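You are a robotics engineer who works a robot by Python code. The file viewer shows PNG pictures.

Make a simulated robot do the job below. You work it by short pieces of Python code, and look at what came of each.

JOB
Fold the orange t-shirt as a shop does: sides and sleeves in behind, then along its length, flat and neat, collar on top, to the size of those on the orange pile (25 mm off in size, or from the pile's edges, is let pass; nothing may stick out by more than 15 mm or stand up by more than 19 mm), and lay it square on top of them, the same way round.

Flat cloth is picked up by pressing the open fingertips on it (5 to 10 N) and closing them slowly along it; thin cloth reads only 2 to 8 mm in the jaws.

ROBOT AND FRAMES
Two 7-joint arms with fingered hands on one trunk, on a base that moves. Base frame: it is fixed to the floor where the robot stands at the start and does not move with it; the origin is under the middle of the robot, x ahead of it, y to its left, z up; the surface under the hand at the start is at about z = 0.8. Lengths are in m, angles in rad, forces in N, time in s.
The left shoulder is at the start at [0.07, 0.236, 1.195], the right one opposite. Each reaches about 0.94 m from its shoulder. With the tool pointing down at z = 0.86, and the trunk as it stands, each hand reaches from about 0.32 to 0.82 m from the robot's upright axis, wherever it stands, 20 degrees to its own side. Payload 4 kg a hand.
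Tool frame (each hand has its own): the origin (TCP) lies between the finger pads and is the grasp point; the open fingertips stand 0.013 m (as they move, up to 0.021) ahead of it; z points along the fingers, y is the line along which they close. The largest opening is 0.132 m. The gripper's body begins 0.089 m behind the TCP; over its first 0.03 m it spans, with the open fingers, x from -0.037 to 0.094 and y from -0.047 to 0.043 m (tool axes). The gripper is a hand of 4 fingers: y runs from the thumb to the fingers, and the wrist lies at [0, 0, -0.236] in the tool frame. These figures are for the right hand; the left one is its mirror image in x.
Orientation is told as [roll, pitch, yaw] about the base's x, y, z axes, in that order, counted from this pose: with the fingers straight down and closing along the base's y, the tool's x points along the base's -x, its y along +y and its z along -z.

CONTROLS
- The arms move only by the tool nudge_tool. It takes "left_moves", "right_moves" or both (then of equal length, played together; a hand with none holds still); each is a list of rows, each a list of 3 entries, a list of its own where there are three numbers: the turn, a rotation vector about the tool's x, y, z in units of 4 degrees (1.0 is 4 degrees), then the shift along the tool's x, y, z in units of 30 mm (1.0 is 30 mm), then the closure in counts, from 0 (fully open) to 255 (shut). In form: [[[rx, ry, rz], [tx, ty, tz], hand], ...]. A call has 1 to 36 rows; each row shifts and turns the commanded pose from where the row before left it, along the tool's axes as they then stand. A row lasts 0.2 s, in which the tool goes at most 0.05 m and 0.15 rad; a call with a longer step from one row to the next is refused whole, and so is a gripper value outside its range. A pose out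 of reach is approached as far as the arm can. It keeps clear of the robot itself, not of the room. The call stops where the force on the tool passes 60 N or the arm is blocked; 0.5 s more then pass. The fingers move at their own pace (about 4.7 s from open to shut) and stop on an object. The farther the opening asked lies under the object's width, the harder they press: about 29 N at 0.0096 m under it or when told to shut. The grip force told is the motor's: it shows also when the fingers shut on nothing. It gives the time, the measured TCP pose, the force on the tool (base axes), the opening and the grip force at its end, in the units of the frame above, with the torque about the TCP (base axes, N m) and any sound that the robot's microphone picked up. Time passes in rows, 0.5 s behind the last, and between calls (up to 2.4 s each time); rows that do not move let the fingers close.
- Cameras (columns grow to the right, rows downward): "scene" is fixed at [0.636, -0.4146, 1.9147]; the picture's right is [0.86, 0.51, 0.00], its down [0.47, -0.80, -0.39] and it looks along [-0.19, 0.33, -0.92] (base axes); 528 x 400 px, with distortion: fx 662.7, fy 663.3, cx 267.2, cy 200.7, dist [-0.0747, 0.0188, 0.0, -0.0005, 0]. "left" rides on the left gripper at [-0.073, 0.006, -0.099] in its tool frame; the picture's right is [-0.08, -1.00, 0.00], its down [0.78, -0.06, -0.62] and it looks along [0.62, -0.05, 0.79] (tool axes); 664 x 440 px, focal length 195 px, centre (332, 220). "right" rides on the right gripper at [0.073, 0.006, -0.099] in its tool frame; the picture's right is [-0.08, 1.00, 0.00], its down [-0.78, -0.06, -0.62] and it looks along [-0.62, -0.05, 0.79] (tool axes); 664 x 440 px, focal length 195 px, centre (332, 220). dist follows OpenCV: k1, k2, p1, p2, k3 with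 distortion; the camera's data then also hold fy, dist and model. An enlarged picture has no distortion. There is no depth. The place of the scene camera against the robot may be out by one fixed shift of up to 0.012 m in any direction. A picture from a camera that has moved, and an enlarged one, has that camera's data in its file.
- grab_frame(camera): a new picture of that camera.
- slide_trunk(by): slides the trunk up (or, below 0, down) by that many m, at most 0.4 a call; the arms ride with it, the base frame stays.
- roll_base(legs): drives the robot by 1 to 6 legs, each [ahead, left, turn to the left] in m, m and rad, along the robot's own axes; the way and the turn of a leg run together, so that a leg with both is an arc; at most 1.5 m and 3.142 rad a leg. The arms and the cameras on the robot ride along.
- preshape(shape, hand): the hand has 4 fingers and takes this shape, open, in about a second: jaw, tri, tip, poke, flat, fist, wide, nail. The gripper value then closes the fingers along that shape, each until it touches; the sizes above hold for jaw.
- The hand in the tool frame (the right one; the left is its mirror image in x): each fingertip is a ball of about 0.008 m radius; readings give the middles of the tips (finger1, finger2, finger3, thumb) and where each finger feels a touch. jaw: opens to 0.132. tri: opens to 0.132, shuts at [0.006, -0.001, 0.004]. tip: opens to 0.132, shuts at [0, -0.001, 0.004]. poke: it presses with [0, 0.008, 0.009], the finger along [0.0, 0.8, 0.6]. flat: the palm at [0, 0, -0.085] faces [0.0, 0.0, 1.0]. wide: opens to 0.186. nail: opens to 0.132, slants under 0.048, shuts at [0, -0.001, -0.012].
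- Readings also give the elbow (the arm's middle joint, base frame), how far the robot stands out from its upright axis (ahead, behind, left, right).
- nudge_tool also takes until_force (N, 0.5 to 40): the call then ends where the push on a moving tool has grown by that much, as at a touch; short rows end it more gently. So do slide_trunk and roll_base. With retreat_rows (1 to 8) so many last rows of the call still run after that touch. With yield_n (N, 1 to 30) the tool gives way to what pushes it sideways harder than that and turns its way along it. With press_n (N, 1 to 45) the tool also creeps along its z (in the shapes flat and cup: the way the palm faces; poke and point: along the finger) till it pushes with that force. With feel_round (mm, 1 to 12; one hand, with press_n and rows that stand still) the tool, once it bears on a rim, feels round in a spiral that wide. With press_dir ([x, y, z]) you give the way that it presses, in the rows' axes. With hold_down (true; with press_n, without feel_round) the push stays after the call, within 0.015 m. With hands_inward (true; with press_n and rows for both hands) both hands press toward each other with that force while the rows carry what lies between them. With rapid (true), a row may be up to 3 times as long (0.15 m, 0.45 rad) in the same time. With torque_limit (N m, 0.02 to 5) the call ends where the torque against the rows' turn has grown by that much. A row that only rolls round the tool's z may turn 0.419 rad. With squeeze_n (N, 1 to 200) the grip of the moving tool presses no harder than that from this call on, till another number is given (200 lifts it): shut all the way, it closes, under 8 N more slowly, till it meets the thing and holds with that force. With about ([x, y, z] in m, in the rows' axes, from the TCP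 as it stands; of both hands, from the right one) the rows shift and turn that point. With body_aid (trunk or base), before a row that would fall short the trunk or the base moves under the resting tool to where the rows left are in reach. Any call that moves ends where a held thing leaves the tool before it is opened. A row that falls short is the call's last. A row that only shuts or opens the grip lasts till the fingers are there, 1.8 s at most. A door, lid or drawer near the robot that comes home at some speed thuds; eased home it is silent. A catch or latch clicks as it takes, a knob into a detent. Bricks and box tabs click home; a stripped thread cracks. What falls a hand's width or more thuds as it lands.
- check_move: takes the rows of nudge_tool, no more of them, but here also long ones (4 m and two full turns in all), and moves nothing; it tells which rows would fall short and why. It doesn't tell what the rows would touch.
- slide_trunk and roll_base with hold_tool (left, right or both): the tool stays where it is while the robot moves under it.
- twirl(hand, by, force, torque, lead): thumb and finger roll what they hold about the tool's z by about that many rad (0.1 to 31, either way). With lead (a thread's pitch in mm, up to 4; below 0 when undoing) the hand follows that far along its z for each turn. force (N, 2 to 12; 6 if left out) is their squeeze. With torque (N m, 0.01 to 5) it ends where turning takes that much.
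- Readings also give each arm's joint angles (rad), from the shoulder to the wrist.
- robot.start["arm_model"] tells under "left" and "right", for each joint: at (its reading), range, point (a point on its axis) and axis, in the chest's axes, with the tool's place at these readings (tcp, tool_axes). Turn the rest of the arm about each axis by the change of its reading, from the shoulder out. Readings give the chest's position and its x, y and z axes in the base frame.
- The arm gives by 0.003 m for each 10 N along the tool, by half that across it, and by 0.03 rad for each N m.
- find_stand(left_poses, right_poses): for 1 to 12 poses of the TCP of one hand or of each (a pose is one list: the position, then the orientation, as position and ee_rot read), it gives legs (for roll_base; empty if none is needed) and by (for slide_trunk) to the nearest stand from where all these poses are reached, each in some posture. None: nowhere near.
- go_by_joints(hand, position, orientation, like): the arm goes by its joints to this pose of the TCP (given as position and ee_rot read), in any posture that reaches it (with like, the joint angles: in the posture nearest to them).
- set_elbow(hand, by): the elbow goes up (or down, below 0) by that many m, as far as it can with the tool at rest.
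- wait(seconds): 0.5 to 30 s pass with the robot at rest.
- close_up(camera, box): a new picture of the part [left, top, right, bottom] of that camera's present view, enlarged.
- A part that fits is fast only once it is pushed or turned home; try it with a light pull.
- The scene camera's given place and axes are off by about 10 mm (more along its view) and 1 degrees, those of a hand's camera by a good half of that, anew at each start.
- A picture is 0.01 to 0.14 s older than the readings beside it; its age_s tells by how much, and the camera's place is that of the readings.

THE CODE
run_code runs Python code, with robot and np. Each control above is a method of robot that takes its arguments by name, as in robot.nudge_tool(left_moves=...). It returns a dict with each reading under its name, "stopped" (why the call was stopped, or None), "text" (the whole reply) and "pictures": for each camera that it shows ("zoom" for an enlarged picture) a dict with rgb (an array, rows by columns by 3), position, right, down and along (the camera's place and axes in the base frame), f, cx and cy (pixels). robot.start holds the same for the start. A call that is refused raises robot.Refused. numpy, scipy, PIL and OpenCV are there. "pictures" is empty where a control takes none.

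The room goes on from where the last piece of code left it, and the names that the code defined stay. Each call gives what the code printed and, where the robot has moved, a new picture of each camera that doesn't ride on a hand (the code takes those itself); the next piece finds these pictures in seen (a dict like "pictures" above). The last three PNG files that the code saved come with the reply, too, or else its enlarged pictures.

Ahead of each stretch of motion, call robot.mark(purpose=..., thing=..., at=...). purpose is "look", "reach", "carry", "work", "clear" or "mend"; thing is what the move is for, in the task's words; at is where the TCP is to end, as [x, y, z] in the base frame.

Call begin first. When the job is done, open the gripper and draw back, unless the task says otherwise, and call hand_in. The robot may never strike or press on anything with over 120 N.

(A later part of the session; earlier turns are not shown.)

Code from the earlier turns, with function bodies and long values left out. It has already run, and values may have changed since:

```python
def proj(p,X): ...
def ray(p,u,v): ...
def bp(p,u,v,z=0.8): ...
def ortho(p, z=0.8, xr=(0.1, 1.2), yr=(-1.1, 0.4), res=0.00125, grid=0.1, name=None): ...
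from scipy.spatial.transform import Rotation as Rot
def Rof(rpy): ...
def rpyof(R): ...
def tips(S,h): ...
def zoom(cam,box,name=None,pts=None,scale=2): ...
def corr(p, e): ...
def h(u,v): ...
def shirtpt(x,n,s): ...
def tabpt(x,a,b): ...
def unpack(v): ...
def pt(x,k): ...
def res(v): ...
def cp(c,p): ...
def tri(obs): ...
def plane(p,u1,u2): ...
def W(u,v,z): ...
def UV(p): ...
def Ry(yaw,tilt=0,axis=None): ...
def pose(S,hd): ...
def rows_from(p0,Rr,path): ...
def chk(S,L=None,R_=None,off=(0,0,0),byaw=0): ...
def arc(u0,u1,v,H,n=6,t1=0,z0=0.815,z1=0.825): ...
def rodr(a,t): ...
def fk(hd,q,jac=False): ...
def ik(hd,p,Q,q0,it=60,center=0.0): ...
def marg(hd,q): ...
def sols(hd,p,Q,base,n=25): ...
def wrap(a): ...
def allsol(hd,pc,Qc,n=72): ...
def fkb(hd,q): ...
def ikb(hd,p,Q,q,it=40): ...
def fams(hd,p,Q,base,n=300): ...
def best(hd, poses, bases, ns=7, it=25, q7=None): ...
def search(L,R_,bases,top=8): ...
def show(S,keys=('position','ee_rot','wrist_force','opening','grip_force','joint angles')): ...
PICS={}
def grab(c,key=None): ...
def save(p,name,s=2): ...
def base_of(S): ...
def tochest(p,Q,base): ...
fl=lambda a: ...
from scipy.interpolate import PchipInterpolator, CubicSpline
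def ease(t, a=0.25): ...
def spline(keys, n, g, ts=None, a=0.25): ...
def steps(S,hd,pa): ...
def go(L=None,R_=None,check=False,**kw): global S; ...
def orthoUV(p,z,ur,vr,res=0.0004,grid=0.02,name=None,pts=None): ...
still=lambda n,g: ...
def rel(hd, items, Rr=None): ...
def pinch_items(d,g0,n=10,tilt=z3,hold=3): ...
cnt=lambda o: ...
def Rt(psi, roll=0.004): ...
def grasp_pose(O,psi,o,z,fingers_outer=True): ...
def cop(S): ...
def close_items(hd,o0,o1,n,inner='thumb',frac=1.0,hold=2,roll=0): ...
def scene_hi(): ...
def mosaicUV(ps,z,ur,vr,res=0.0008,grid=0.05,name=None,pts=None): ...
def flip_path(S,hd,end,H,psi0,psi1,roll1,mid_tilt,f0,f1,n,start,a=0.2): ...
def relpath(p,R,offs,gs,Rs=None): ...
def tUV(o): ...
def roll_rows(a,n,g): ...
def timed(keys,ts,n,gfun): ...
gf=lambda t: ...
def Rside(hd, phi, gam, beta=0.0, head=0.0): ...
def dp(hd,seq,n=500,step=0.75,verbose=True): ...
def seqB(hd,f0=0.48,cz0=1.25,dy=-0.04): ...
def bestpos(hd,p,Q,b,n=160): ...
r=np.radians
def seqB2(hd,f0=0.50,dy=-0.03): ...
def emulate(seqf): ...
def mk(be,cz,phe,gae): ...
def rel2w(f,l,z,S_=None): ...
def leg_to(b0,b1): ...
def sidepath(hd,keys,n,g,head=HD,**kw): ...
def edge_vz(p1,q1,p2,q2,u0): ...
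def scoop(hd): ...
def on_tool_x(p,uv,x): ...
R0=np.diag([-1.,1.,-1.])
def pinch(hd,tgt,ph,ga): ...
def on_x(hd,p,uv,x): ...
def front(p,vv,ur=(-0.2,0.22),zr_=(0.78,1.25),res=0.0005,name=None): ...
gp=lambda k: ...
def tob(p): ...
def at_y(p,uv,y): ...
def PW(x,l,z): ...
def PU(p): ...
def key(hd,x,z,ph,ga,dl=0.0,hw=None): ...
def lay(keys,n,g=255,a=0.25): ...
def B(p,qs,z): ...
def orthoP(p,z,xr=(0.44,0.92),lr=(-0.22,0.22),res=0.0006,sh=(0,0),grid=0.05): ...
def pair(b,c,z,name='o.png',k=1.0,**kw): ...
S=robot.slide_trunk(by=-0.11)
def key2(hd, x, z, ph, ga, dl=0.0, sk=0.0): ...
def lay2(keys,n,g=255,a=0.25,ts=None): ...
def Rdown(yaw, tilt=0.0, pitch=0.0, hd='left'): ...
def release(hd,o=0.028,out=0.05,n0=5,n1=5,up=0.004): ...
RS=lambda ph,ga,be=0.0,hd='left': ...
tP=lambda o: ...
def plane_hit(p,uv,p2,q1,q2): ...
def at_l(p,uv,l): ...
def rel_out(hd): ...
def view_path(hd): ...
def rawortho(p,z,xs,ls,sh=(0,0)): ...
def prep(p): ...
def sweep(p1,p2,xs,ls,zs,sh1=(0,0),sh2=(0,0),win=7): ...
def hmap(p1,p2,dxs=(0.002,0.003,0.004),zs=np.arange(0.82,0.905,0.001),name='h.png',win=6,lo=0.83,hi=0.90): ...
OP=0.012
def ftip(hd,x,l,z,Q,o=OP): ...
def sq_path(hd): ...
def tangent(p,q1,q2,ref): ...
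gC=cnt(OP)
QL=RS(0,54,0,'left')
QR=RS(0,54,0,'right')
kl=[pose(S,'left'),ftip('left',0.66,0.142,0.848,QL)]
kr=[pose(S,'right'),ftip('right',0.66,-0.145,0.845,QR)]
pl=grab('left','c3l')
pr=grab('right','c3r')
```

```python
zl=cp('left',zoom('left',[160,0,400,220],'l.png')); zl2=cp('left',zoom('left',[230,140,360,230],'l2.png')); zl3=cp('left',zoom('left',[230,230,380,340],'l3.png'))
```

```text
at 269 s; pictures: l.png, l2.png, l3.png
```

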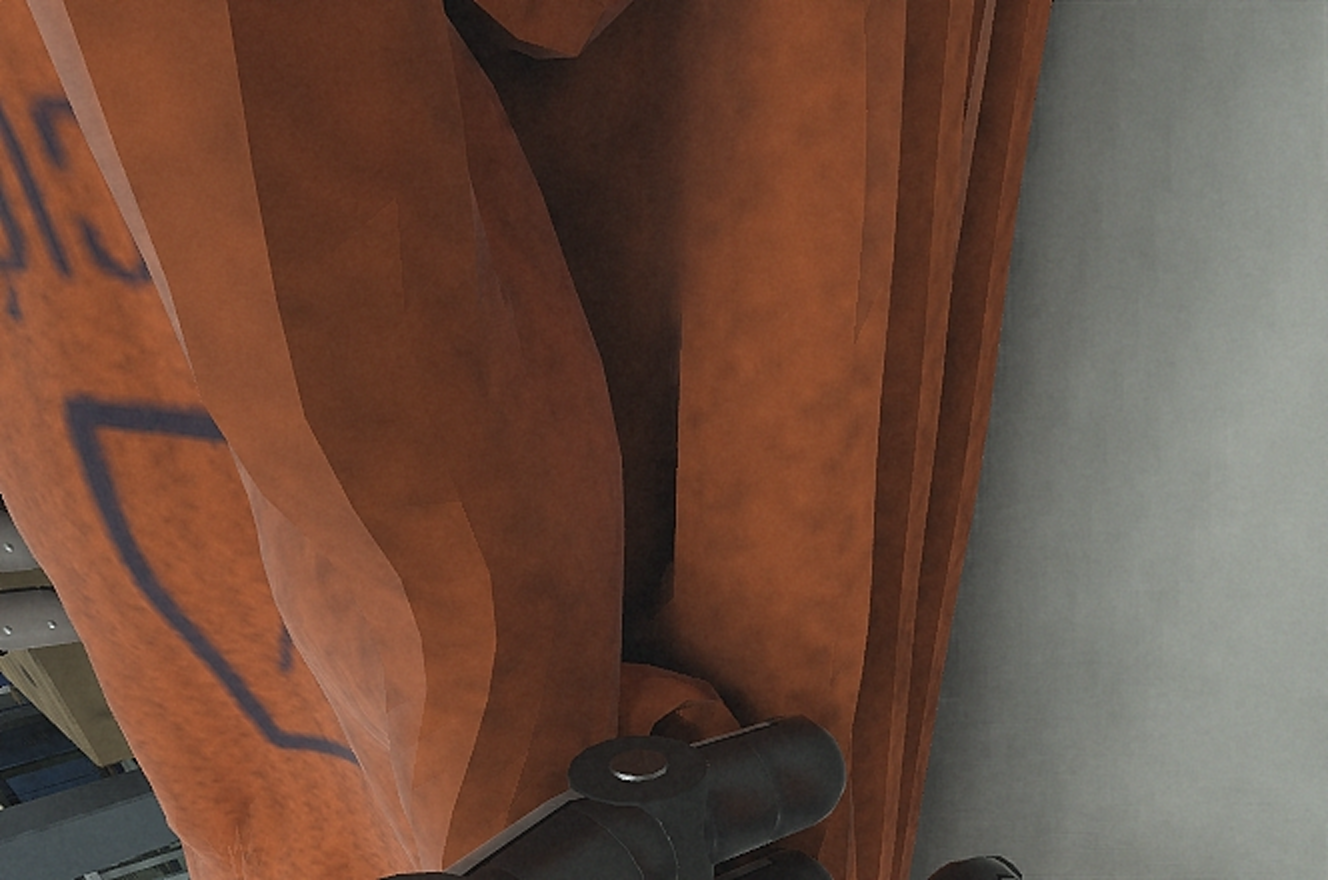

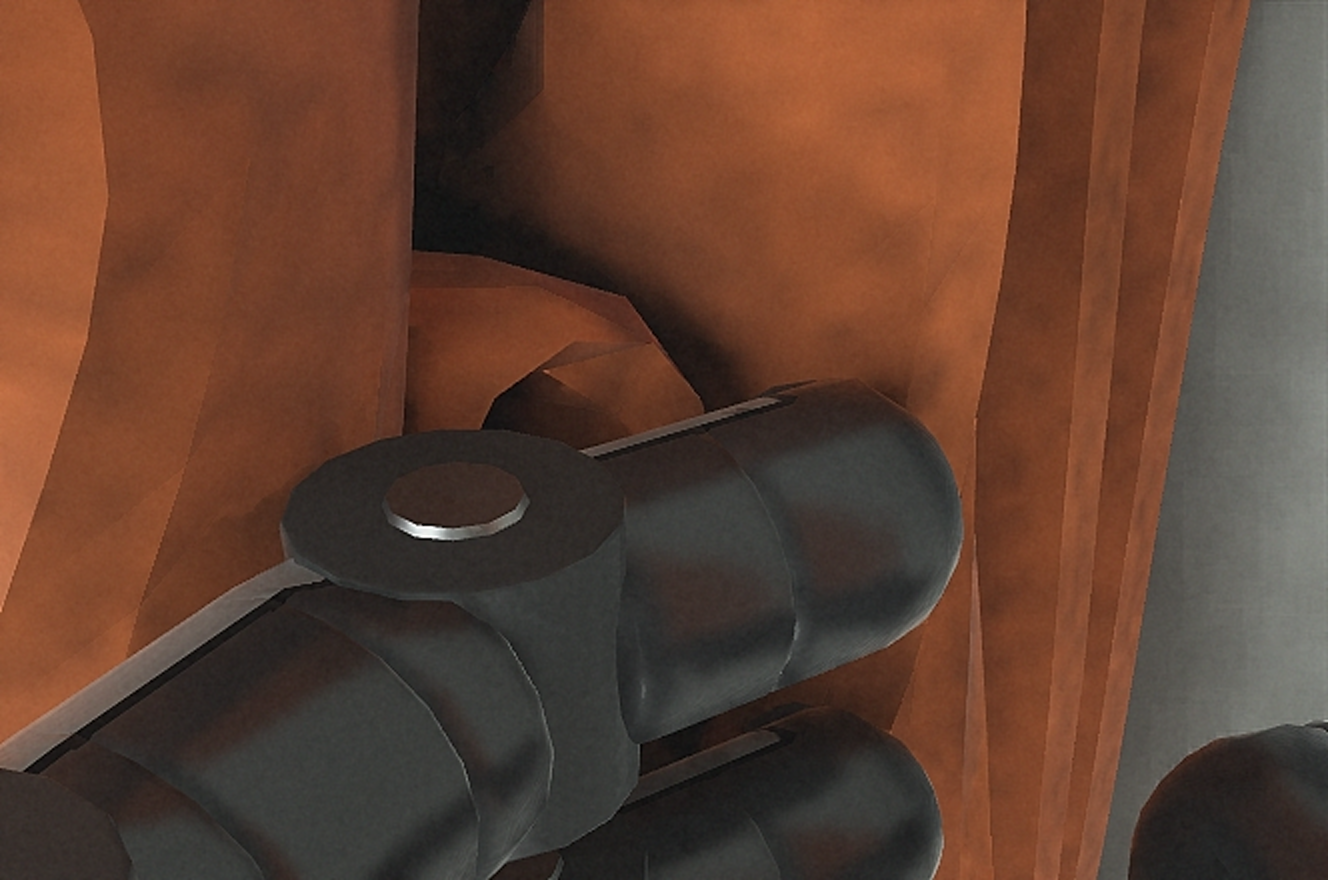

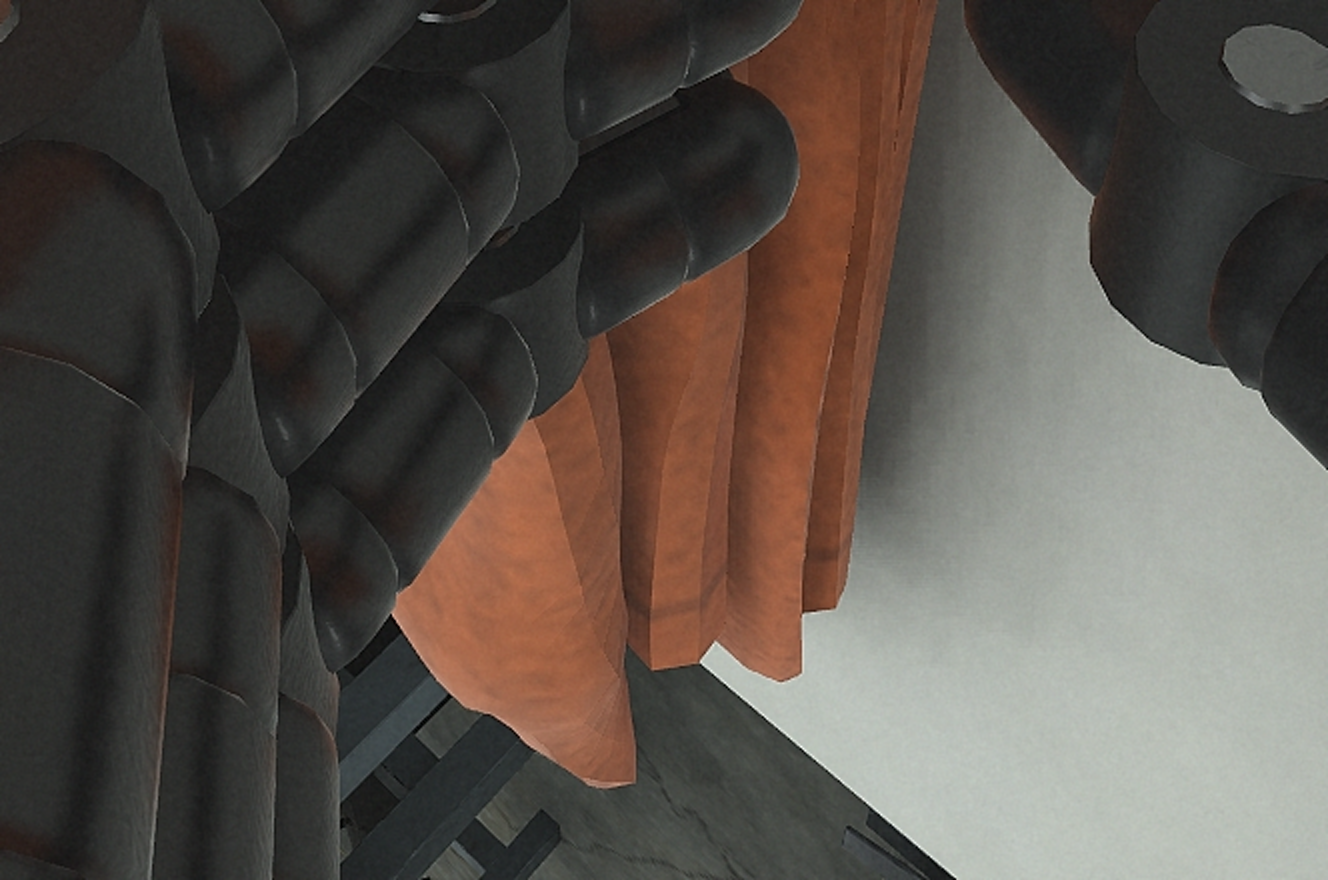

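```python
kl=[pose(S,'left'),ftip('left',0.80,0.142,0.846,QL)]; kr=[pose(S,'right'),ftip('right',0.80,-0.147,0.841,QR)]
robot.mark(purpose='work',thing='orange t-shirt',at=fl(kr[-1][0]))
go(spline(kl,11,gC),spline(kr,11,gC))
pl=grab('left','c4l'); pr=grab('right','c4r'); save(pl,'l.png'); save(pr,'r.png')
for hd in('left','right'): print(hd,np.round([PU(t) for t in tips(S,hd)],4))
zr=cp('right',zoom('right',[300,100,520,300],'r2.png'))
```

```text
t 272.0 stopped None base [0.1778, -0.7648, 0.012] chest [0.1857, -0.7612, 1.346]
  left uv [ 0.2603 -0.596   0.8414] {'position': [0.7992, -0.6033, 0.8414], 'ee_rot': [0.628, 0.003, -3.124], 'wrist_force': [-0.3, 0.1, -0.3], 'opening': 0.0125, 'grip_force': 0.0, 'joint angles': [1.176, 0.559, -1.625, 0.979, -0.895, 0.442, 0.45]}
  right uv [ 0.2725 -0.9153  0.8355] {'position': [0.8022, -0.9228, 0.8355], 'ee_rot': [0.626, 0.0, 0.012], 'wrist_force': [1.2, 0.7, 0.5], 'opening': 0.0107, 'grip_force': 0.0, 'joint angles': [1.182, 0.56, -1.656, 0.937, -0.894, 0.487, 0.419]}
  extra {"left joints allow a turn about the tool's z of": [4.189, -3.142], "right joints allow a turn about the tool's z of": [3.142, -4.189]}
left [[0.7785 0.1439 0.8453]
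 [0.8011 0.1443 0.8454]
 [0.824  0.1444 0.8462]
 [0.8009 0.1682 0.8288]]
right [[ 0.7765 -0.1465  0.8397]
 [ 0.7995 -0.1471  0.8399]
 [ 0.8224 -0.1475  0.8407]
 [ 0.7999 -0.1711  0.8233]]
at 272 s; pictures: scene, l.png, r.png, r2.png
```

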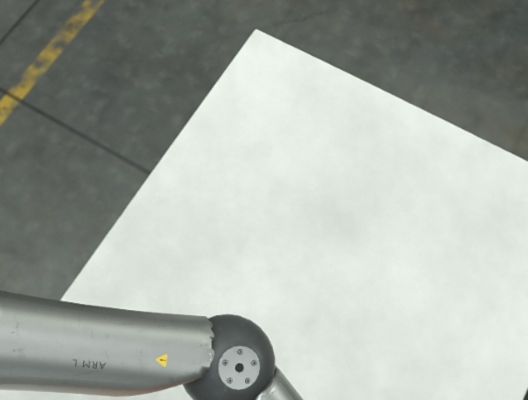

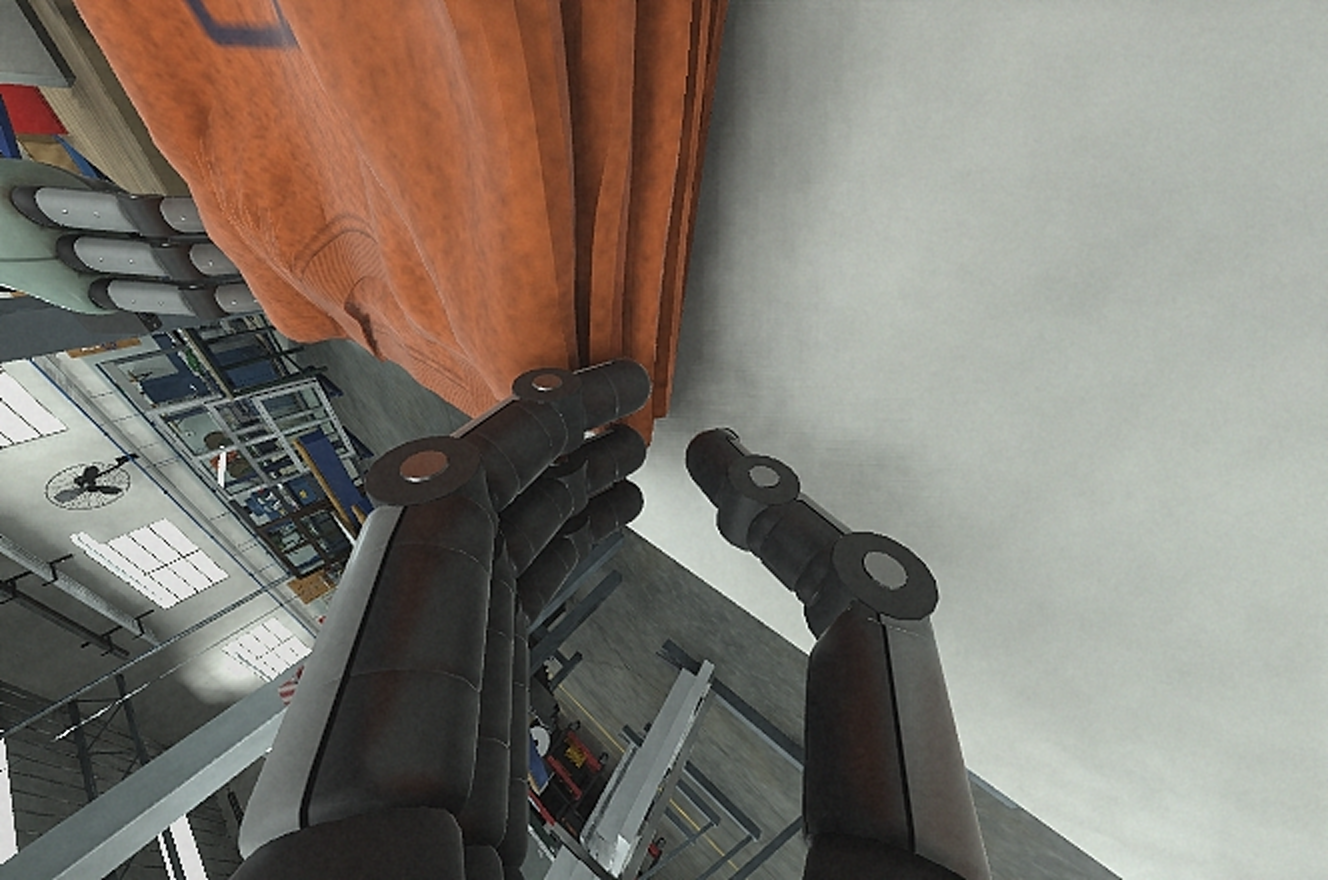

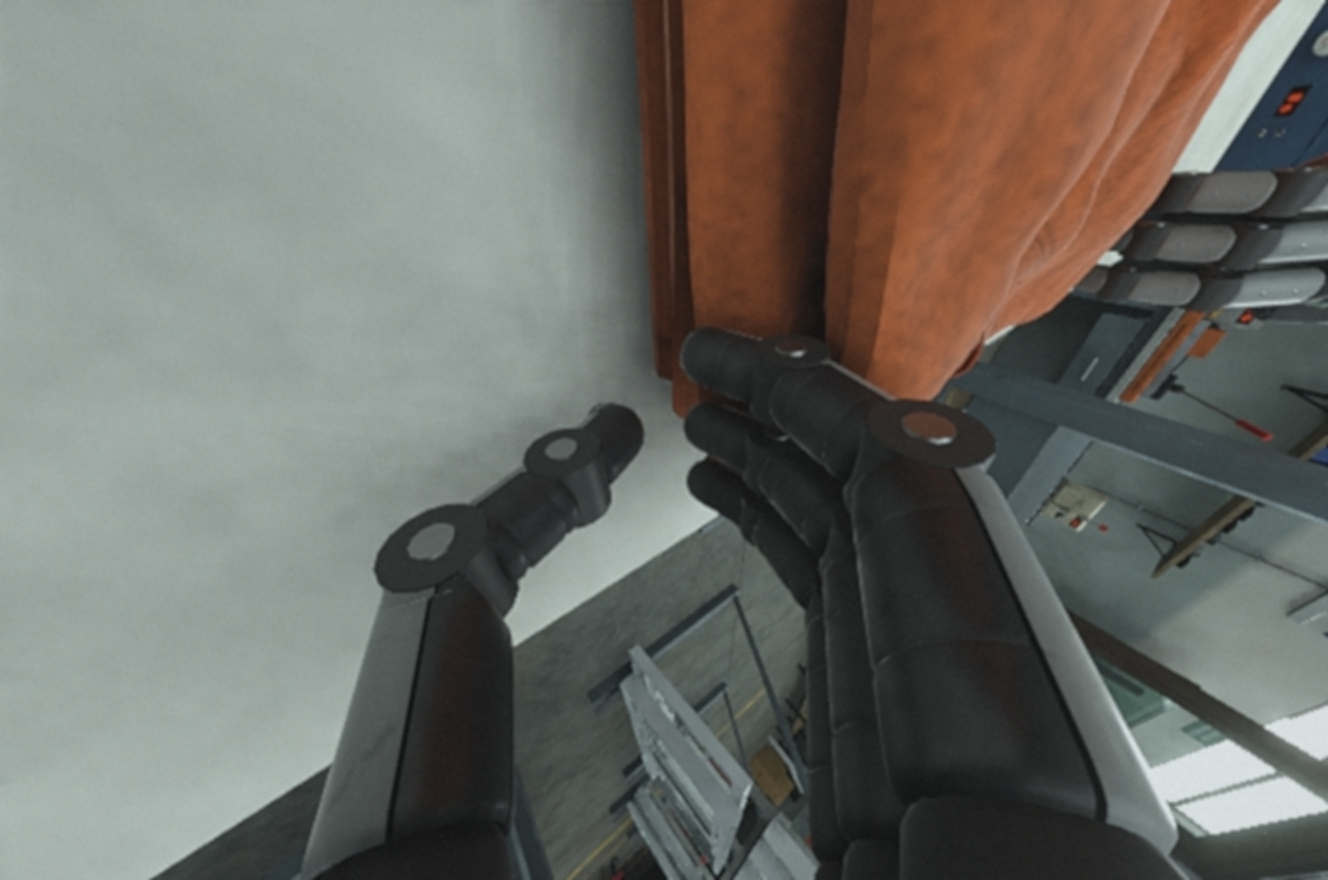

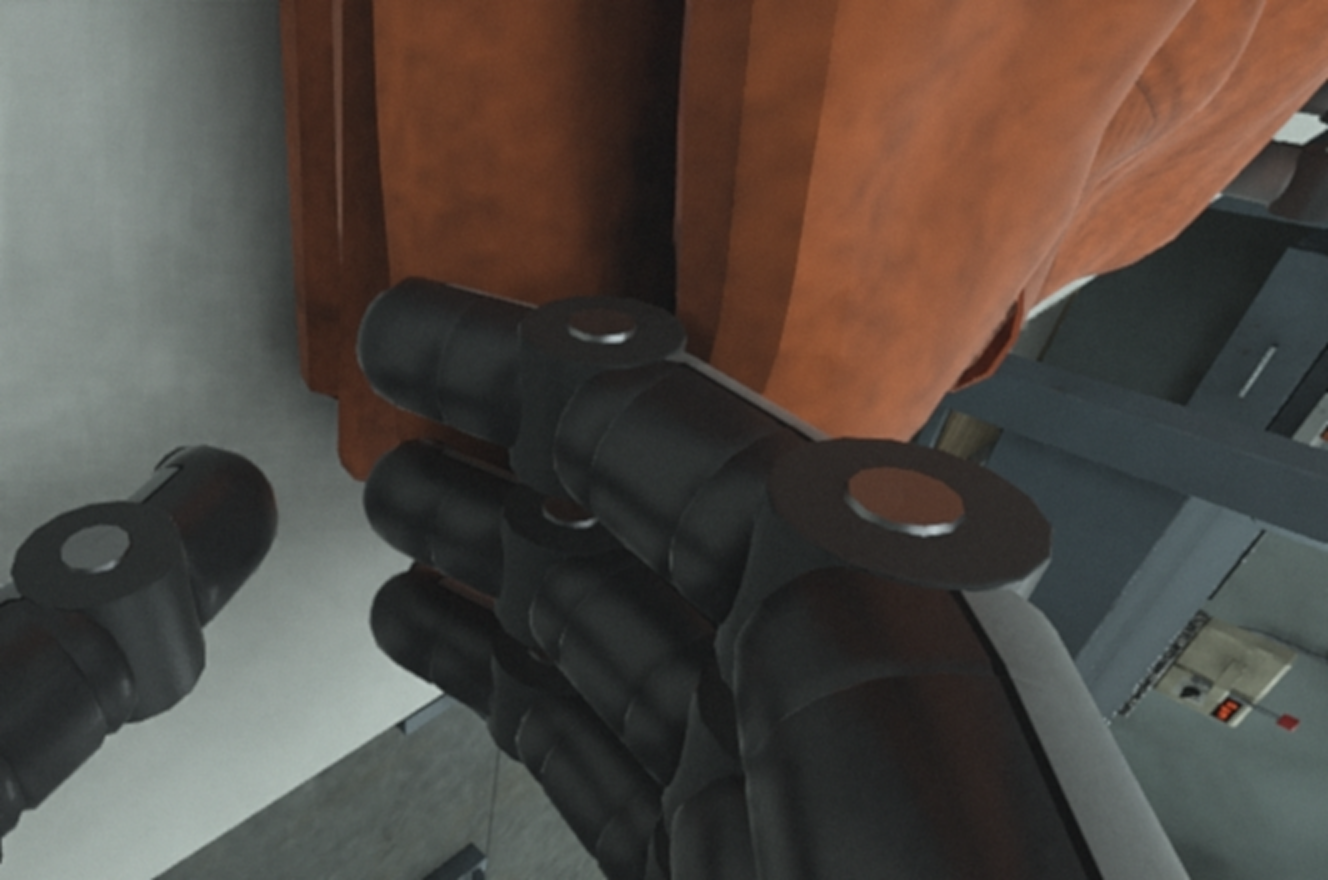

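```python
p_,R_=pose(S,'left')
def totool(uv,xp):
    d=R_.T@ray(pl,*h(*uv)); o=R_.T@(np.array(pl['position'])-p_); t=(xp-o[0])/d[0]; return np.round(o+t*d,4)
print('tip',totool((623,386),-0.023))
for nm,uv in(('DIP',(545,383)),('DIP back',(541,369)),('PIP',(425,465)),('PIP rim',(366,484)),('PIP rim2',(420,437)),('PIP rim3',(482,455)),('prox back',(300,630)),('prox back2',(243,830))):
    print(nm,totool(uv,-0.033),totool(uv,-0.031))
for ga in(36,):
  for x,l in((0.80,0.10),(0.66,0.10),(0.52,0.10),(0.52,0.04),(0.80,0.05)):
    L=ftip('left',x,l,0.85,RS(180,ga,0,'left')); Rr=ftip('right',x,-l,0.85,RS(180,ga,0,'right'))
    t=robot.find_stand(left_poses=[fl(L[0])+fl(Rot.from_matrix(L[1]@R0.T).as_euler('xyz'))],right_poses=[fl(Rr[0])+fl(Rot.from_matrix(Rr[1]@R0.T).as_euler('xyz'))])
    print(x,l,t['text'][:150])
```

```text
tip [-0.023   0.0147  0.0042]
DIP [-0.033   0.0308 -0.0135] [-0.031   0.0318 -0.0101]
DIP back [-0.033   0.0333 -0.0071] [-0.031   0.0344 -0.0035]
PIP [-0.033   0.0437 -0.0422] [-0.031   0.0453 -0.0401]
PIP rim [-0.033   0.0503 -0.0471] [-0.031   0.0522 -0.0452]
PIP rim2 [-0.033  0.048 -0.035] [-0.031   0.0498 -0.0325]
PIP rim3 [-0.033   0.0355 -0.039 ] [-0.031   0.0368 -0.0367]
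prox back [-0.033   0.0442 -0.0697] [-0.031   0.0458 -0.0687]
prox back2 [-0.033   0.0374 -0.0854] [-0.031   0.0388 -0.0851]
0.8 0.1 legs: []
by: -0.3
0.66 0.1 legs: []
by: 0.0
0.52 0.1 legs: []
by: 0.0
0.52 0.04 legs: []
by: 0.0
0.8 0.05 legs: []
by: -0.2
at 272 s; pictures: scene
```

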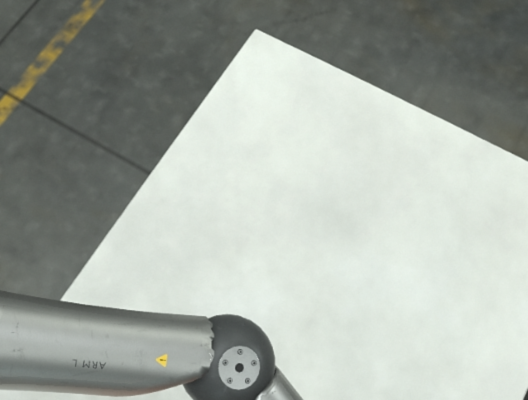

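```python
def RP(hd,ga,psi): return Rot.from_rotvec([0,0,r(psi)*(1 if hd=='left' else -1)]).as_matrix()@RS(180,ga,0,hd)
DIPv=np.array([0,0.031,-0.012])
def pad(hd,x,l,z,Q): return (PW(x,l,z)-Q@DIPv,Q)   # DIP joint centre at (x,l,z)
def chk(keysL,keysR):
    kw={}
    for hd,ks in(('left',keysL),('right',keysR)):
        kw[hd+'_moves']=rows_from(*pose(S,hd),[(p,R,gC) for p,R in ks])
    t=robot.check_move(**kw)['text']; print('\n'.join(l for l in t.split('\n') if 'fingertips' not in l)[:900])
for psi in(0,25,45):
    ks={}
    for hd,s in(('left',1),('right',-1)):
        ks[hd]=[(PW(0.78,s*0.18,0.93),RS(20,54,0,hd)),(PW(0.76,s*0.16,0.95),Rot.from_rotvec([0,0,s*r(psi/2)]).as_matrix()@RS(90,45,0,hd)),pad(hd,0.79,s*0.12,0.90,RP(hd,35,psi))]+[pad(hd,x,s*0.12,0.85,RP(hd,35,psi)) for x in(0.80,0.66,0.52)]
    print('psi',psi); chk(ks['left'],ks['right'])
```

```text
psi 0
left hand would fall short: row 3, 5, 6 (row 3: joint 5, 7 at its end (1 is at the shoulder); short by 0.007 m and 0.157 rad; another posture of the arm reaches the last pose; with body_aid the robot looks for a place from which the rows are in reach)
right hand would fall short: row 3, 5, 6 (row 3: joint 5, 7 at its end (1 is at the shoulder); short by 0.007 m and 0.14 rad; another posture of the arm reaches the last pose; with body_aid the robot looks for a place from which the rows are in reach)
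psi 25
left hand would fall short: row 3, 4, 5, 6 (row 3: joint 5, 7 at its end (1 is at the shoulder); short by 0.019 m and 0.419 rad; another posture of the arm reaches the last pose; with body_aid the robot looks for a place from which the rows are in reach)
right hand would fall short: row 3, 4, 5, 6 (row 3: joint 5, 7 at its end (1 is at the shoulder); short by 0.02 m and 0.436 rad; another posture of the arm reaches the last pose; with body_aid the robot looks for a place from which the rows are in reach)
psi 45
left hand would fall short: row 3, 4, 5, 6 (row 3: the arm would meet the robot's body; short by 0.013 m and 0.279 rad; another posture of the arm reaches the last pose; with body_aid the robot looks for a place from which the rows are in reach)
right hand would fall short: row 3, 4, 5, 6 (row 3: the arm would meet the robot's body; short by 0.012 m and 0.262 rad; another posture of the arm reaches the last pose; with body_aid the robot looks for a place from which the rows are in reach)
at 272 s; pictures: scene
```

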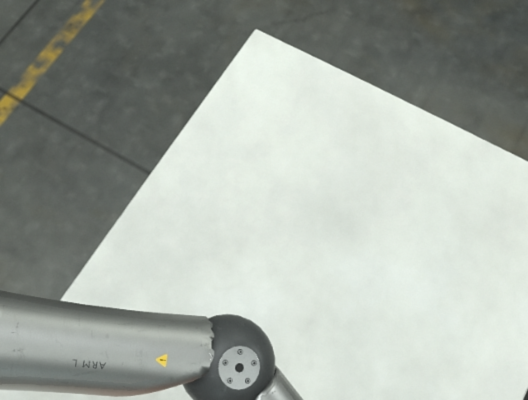

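```python
for psi in(0,25,45):
    ks={}
    for hd,s in(('left',1),('right',-1)):
        ks[hd]=[(PW(0.78,s*0.18,0.93),RS(-20,54,0,hd)),(PW(0.76,s*0.16,0.95),Rot.from_rotvec([0,0,s*r(psi/2)]).as_matrix()@RS(-90,45,0,hd)),pad(hd,0.79,s*0.12,0.90,RP(hd,35,psi))]+[pad(hd,x,s*0.12,0.85,RP(hd,35,psi)) for x in(0.80,0.66,0.52)]
    print('psi',psi); chk(ks['left'],ks['right'])
print(robot.start['arm_model']['left'])
```

```text
psi 0
every row is in reach
psi 25
every row is in reach
psi 45
every row is in reach
{'at': [2.38674, 0.26791, -1.99735, 1.77168, -1.23779, 0.72658, -1.68477], 'range': [[-1.15192, 2.96706], [-0.40143, 2.56563], [-2.56563, 2.56563], [0.03491, 2.51327], [-1.46608, 1.46608], [-2.00713, 2.00713], [-3.00197, 3.00197]], 'point': [[0.0659, 0.1633, 0.0004], [0.0659, 0.2366, 0.0003], [0.1345, 0.2642, 0.0737], [0.3093, 0.3012, 0.2416], [0.4238, 0.048, 0.1943], [0.476, 0.0541, 0.136], [0.4763, 0.0542, 0.081]], 'axis': [[0.0, -1.0, 0.0009], [-0.7307, 0.0006, 0.6827], [-0.6584, -0.2654, -0.7044], [0.5904, 0.3983, -0.702], [-0.7383, -0.0849, -0.6691], [-0.1152, 0.9933, 0.0011], [-0.0063, -0.0019, 1.0]], 'slides': [False, False, False, False, False, False, False], 'tcp': [0.4775, 0.0545, -0.1004], 'tool_axes': [[-1.0, -0.0015, -0.0063], [-0.0015, 1.0, 0.0018], [0.0063, 0.0019, -1.0]]}
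at 272 s; pictures: scene
```

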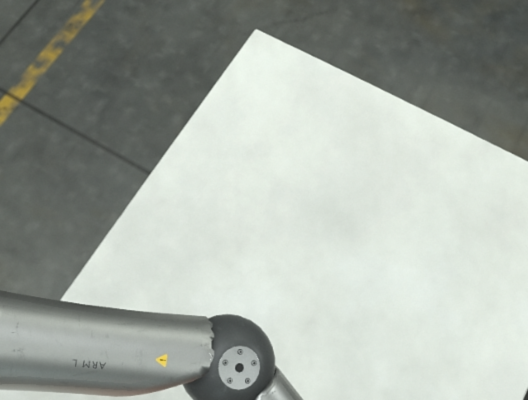

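```python
n=27
def turnpath(hd,s):
    p0,Q0=pose(S,hd); u0=PU(p0); pe,Qe=pad(hd,0.785,s*0.118,0.905,RP(hd,35,0))
    ks=np.array([p0,PW(u0[0]-0.002,u0[1]+s*0.012,u0[2]+0.012),PW(0.785,s*0.17,0.91),PW(0.775,s*0.14,0.945),pe])
    f=PchipInterpolator([0,0.10,0.30,0.62,1],ks); out=[]
    for i in range(1,n+1):
        t=i/n; e=float(np.clip(ease(np.array([np.clip((t-0.04)/0.96,0,1)]),0.12)[0],0,1))
        out.append((f(t),RS(-180*e,54-19*e,0,hd),gC))
    return out
L=turnpath('left',1); Rr=turnpath('right',-1)
go(L,Rr,check=True)
for hd,pa in(('left',L),('right',Rr)):
    print(hd,[tuple(np.round(PU(p+Q@np.array([0,-0.015,0.004]))[1:],3)) for p,Q,_ in pa[:10]])
```

```text
[(np.float64(0.013), np.float64(0.138)), (np.float64(0.014), np.float64(0.138))]
every row is in reach
left [(np.float64(0.174), np.float64(0.833)), (np.float64(0.179), np.float64(0.837)), (np.float64(0.18), np.float64(0.843)), (np.float64(0.179), np.float64(0.853)), (np.float64(0.179), np.float64(0.865)), (np.float64(0.178), np.float64(0.878)), (np.float64(0.177), np.float64(0.89)), (np.float64(0.176), np.float64(0.899)), (np.float64(0.174), np.float64(0.906)), (np.float64(0.171), np.float64(0.913))]
right [(np.float64(-0.177), np.float64(0.827)), (np.float64(-0.182), np.float64(0.831)), (np.float64(-0.183), np.float64(0.837)), (np.float64(-0.182), np.float64(0.848)), (np.float64(-0.181), np.float64(0.861)), (np.float64(-0.18), np.float64(0.876)), (np.float64(-0.178), np.float64(0.889)), (np.float64(-0.176), np.float64(0.899)), (np.float64(-0.173), np.float64(0.906)), (np.float64(-0.17), np.float64(0.913))]
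at 272 s; pictures: scene
```

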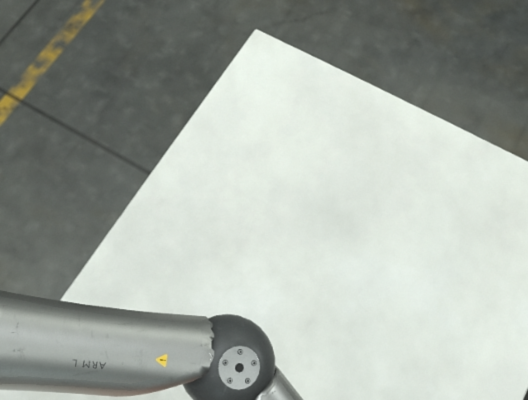

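```python
robot.mark(purpose='reach',thing='orange t-shirt',at=fl(Rr[-1][0]))
go(L,Rr)
print(S.get('left_elbow'),S.get('right_elbow'))
pl=grab('left','d1l'); pr=grab('right','d1r'); save(pl,'l.png'); save(pr,'r.png')
```

```text
t 278.0 stopped None base [0.1778, -0.7648, 0.012] chest [0.1855, -0.7613, 1.3451]
  left uv [ 0.2457 -0.6651  0.9236] {'position': [0.7826, -0.6719, 0.9236], 'ee_rot': [-0.961, 0.0, 0.012], 'wrist_force': [-0.1, 0.2, -0.2], 'opening': 0.0125, 'grip_force': 0.1, 'joint angles': [1.431, 0.639, -2.147, 1.292, -0.119, 0.716, -2.107]}
  right uv [ 0.2547 -0.8446  0.9238] {'position': [0.7864, -0.8516, 0.9238], 'ee_rot': [-0.964, -0.001, -3.131], 'wrist_force': [1.0, 0.7, 0.3], 'opening': 0.0107, 'grip_force': 0.0, 'joint angles': [1.442, 0.648, -2.173, 1.274, -0.096, 0.747, -2.101]}
  extra {"left joints allow a turn about the tool's z of": [1.222, -5.934], "right joints allow a turn about the tool's z of": [6.109, -1.222]}
[0.535, -0.336, 1.2881] [0.5419, -1.1819, 1.29]
at 278 s; pictures: scene, l.png, r.png
```

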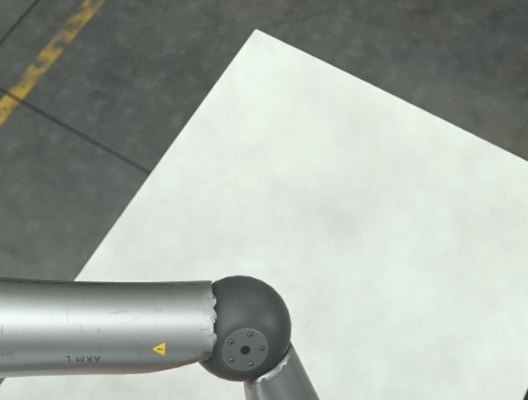

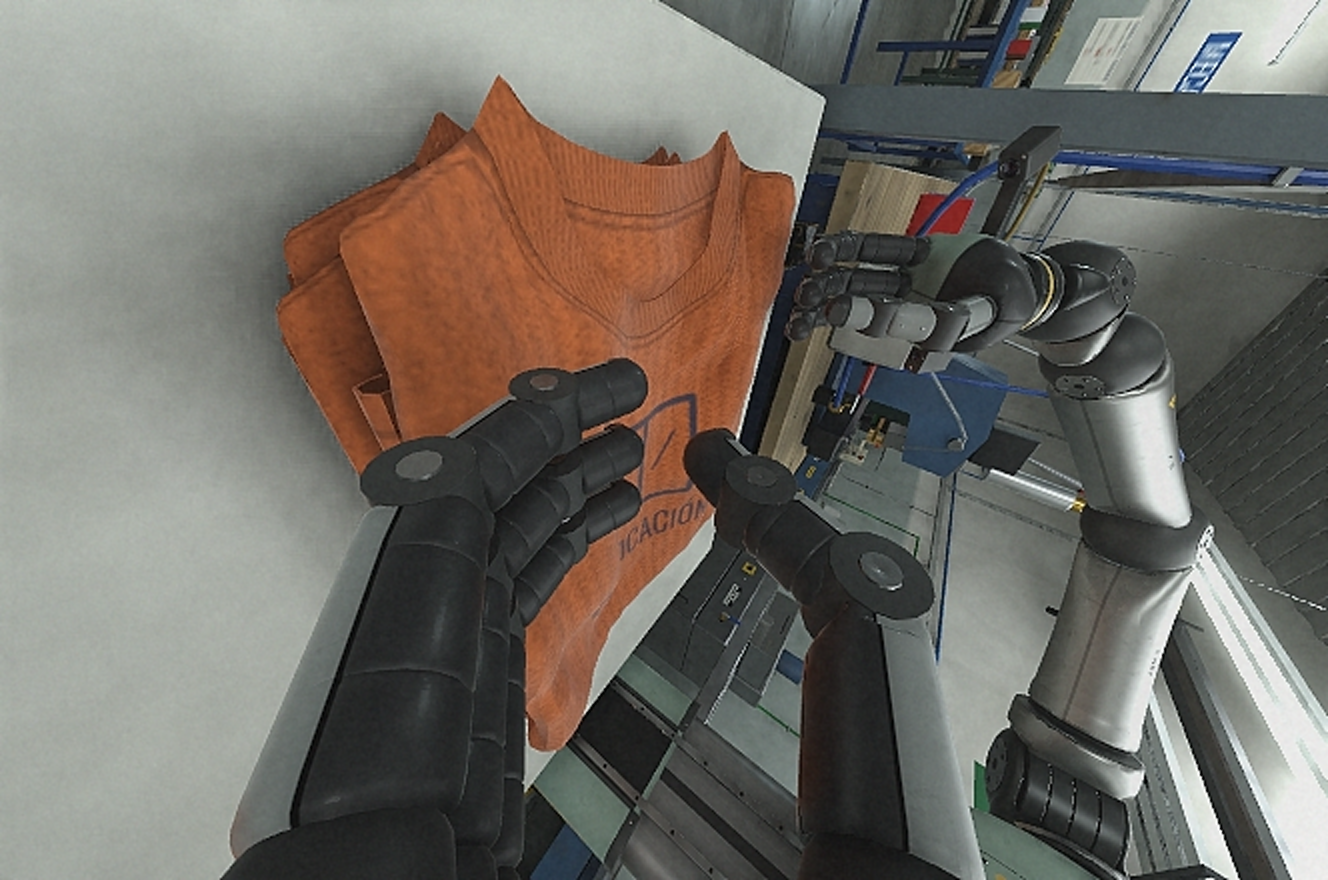

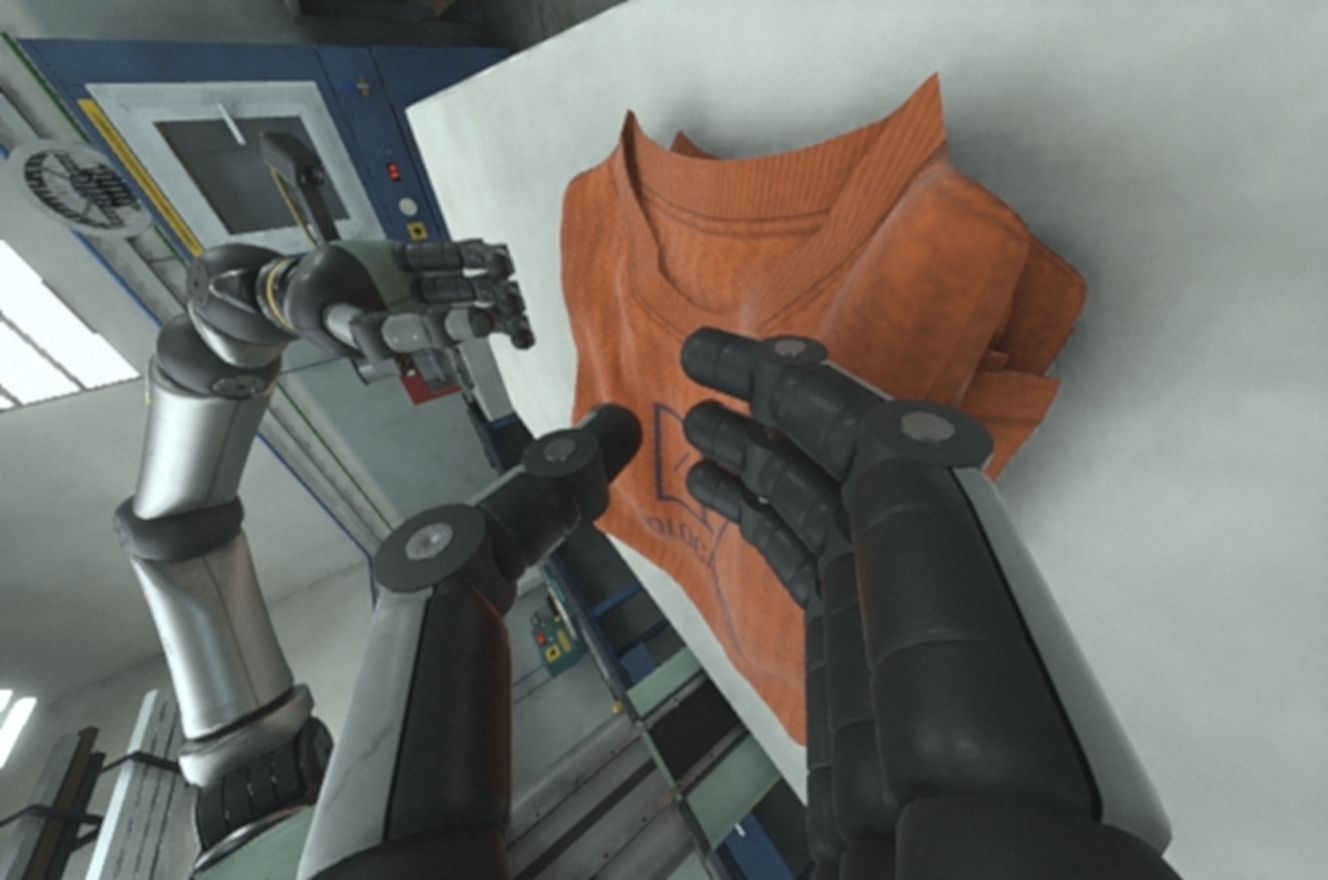

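```python
zr=cp('right',zoom('right',[420,60,600,260],'r.png')); zl=cp('left',zoom('left',[110,40,290,250],'l.png'))
PICS['d1zr']=zr; PICS['d1zl']=zl
print(PU(pr['position']),PU(pl['position']))
for z in(0.83,0.84,0.85): print(z,B(pr,[(1058,380),(1035,425),(992,470),(1085,285),(1030,235),(937,73),(630,112)],z), B(pl,[(355,385),(340,240),(278,310),(285,240),(500,77),(725,132)],z))
```

```text
[ 0.8585 -0.1678  0.9717] [0.8633 0.1667 0.9713]
0.83 [(0.793, -0.149), (0.778, -0.151), (0.756, -0.147), (0.818, -0.144), (0.827, -0.128), (0.862, -0.092), (0.863, 0.069)] [(0.793, 0.132), (0.834, 0.12), (0.819, 0.14), (0.835, 0.132), (0.874, 0.059), (0.866, -0.097)]
0.84 [(0.798, -0.151), (0.783, -0.152), (0.764, -0.149), (0.821, -0.145), (0.83, -0.131), (0.862, -0.097), (0.863, 0.052)] [(0.798, 0.134), (0.836, 0.123), (0.823, 0.142), (0.837, 0.134), (0.873, 0.066), (0.866, -0.078)]
0.85 [(0.802, -0.152), (0.789, -0.153), (0.771, -0.15), (0.824, -0.147), (0.832, -0.134), (0.862, -0.103), (0.863, 0.035)] [(0.803, 0.137), (0.838, 0.126), (0.826, 0.144), (0.839, 0.137), (0.872, 0.074), (0.866, -0.059)]
at 278 s; pictures: r.png, l.png
```

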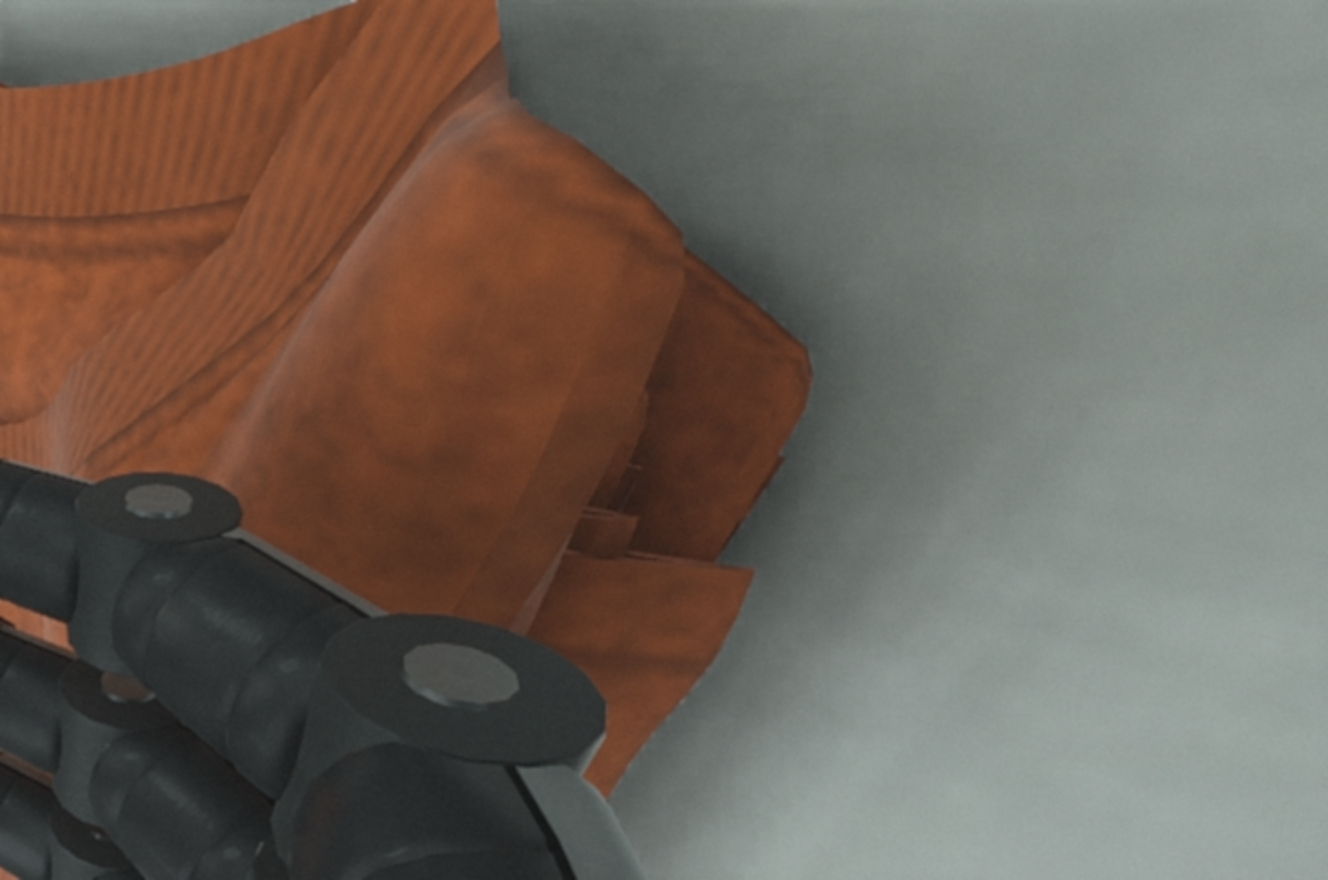

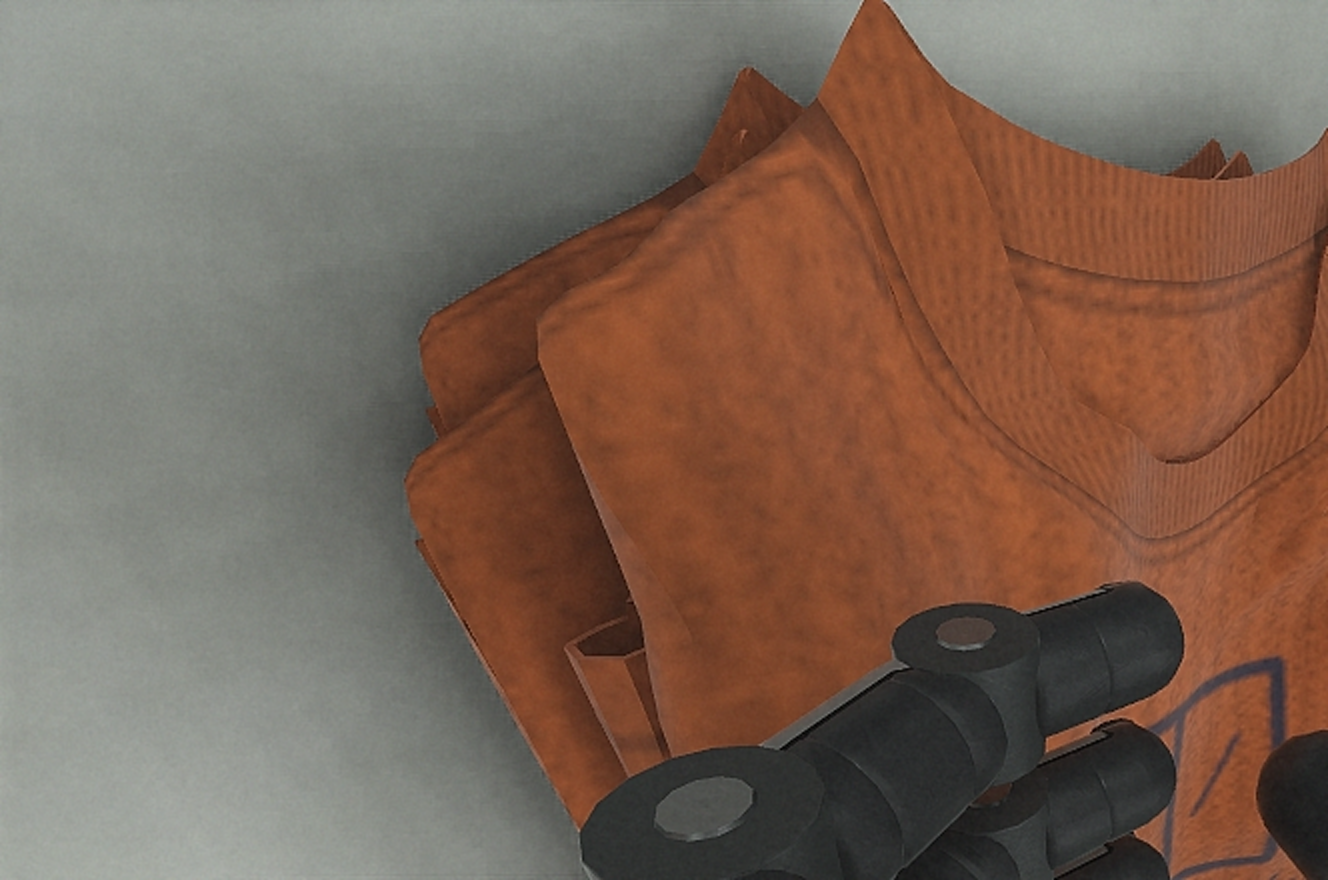

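```python
zl=cp('left',zoom('left',[200,20,410,160],'l.png')); zr=cp('right',zoom('right',[280,20,490,160],'r.png'))
PICS['d1zl2']=zl; PICS['d1zr2']=zr
```

```text
at 278 s; pictures: l.png, r.png
```

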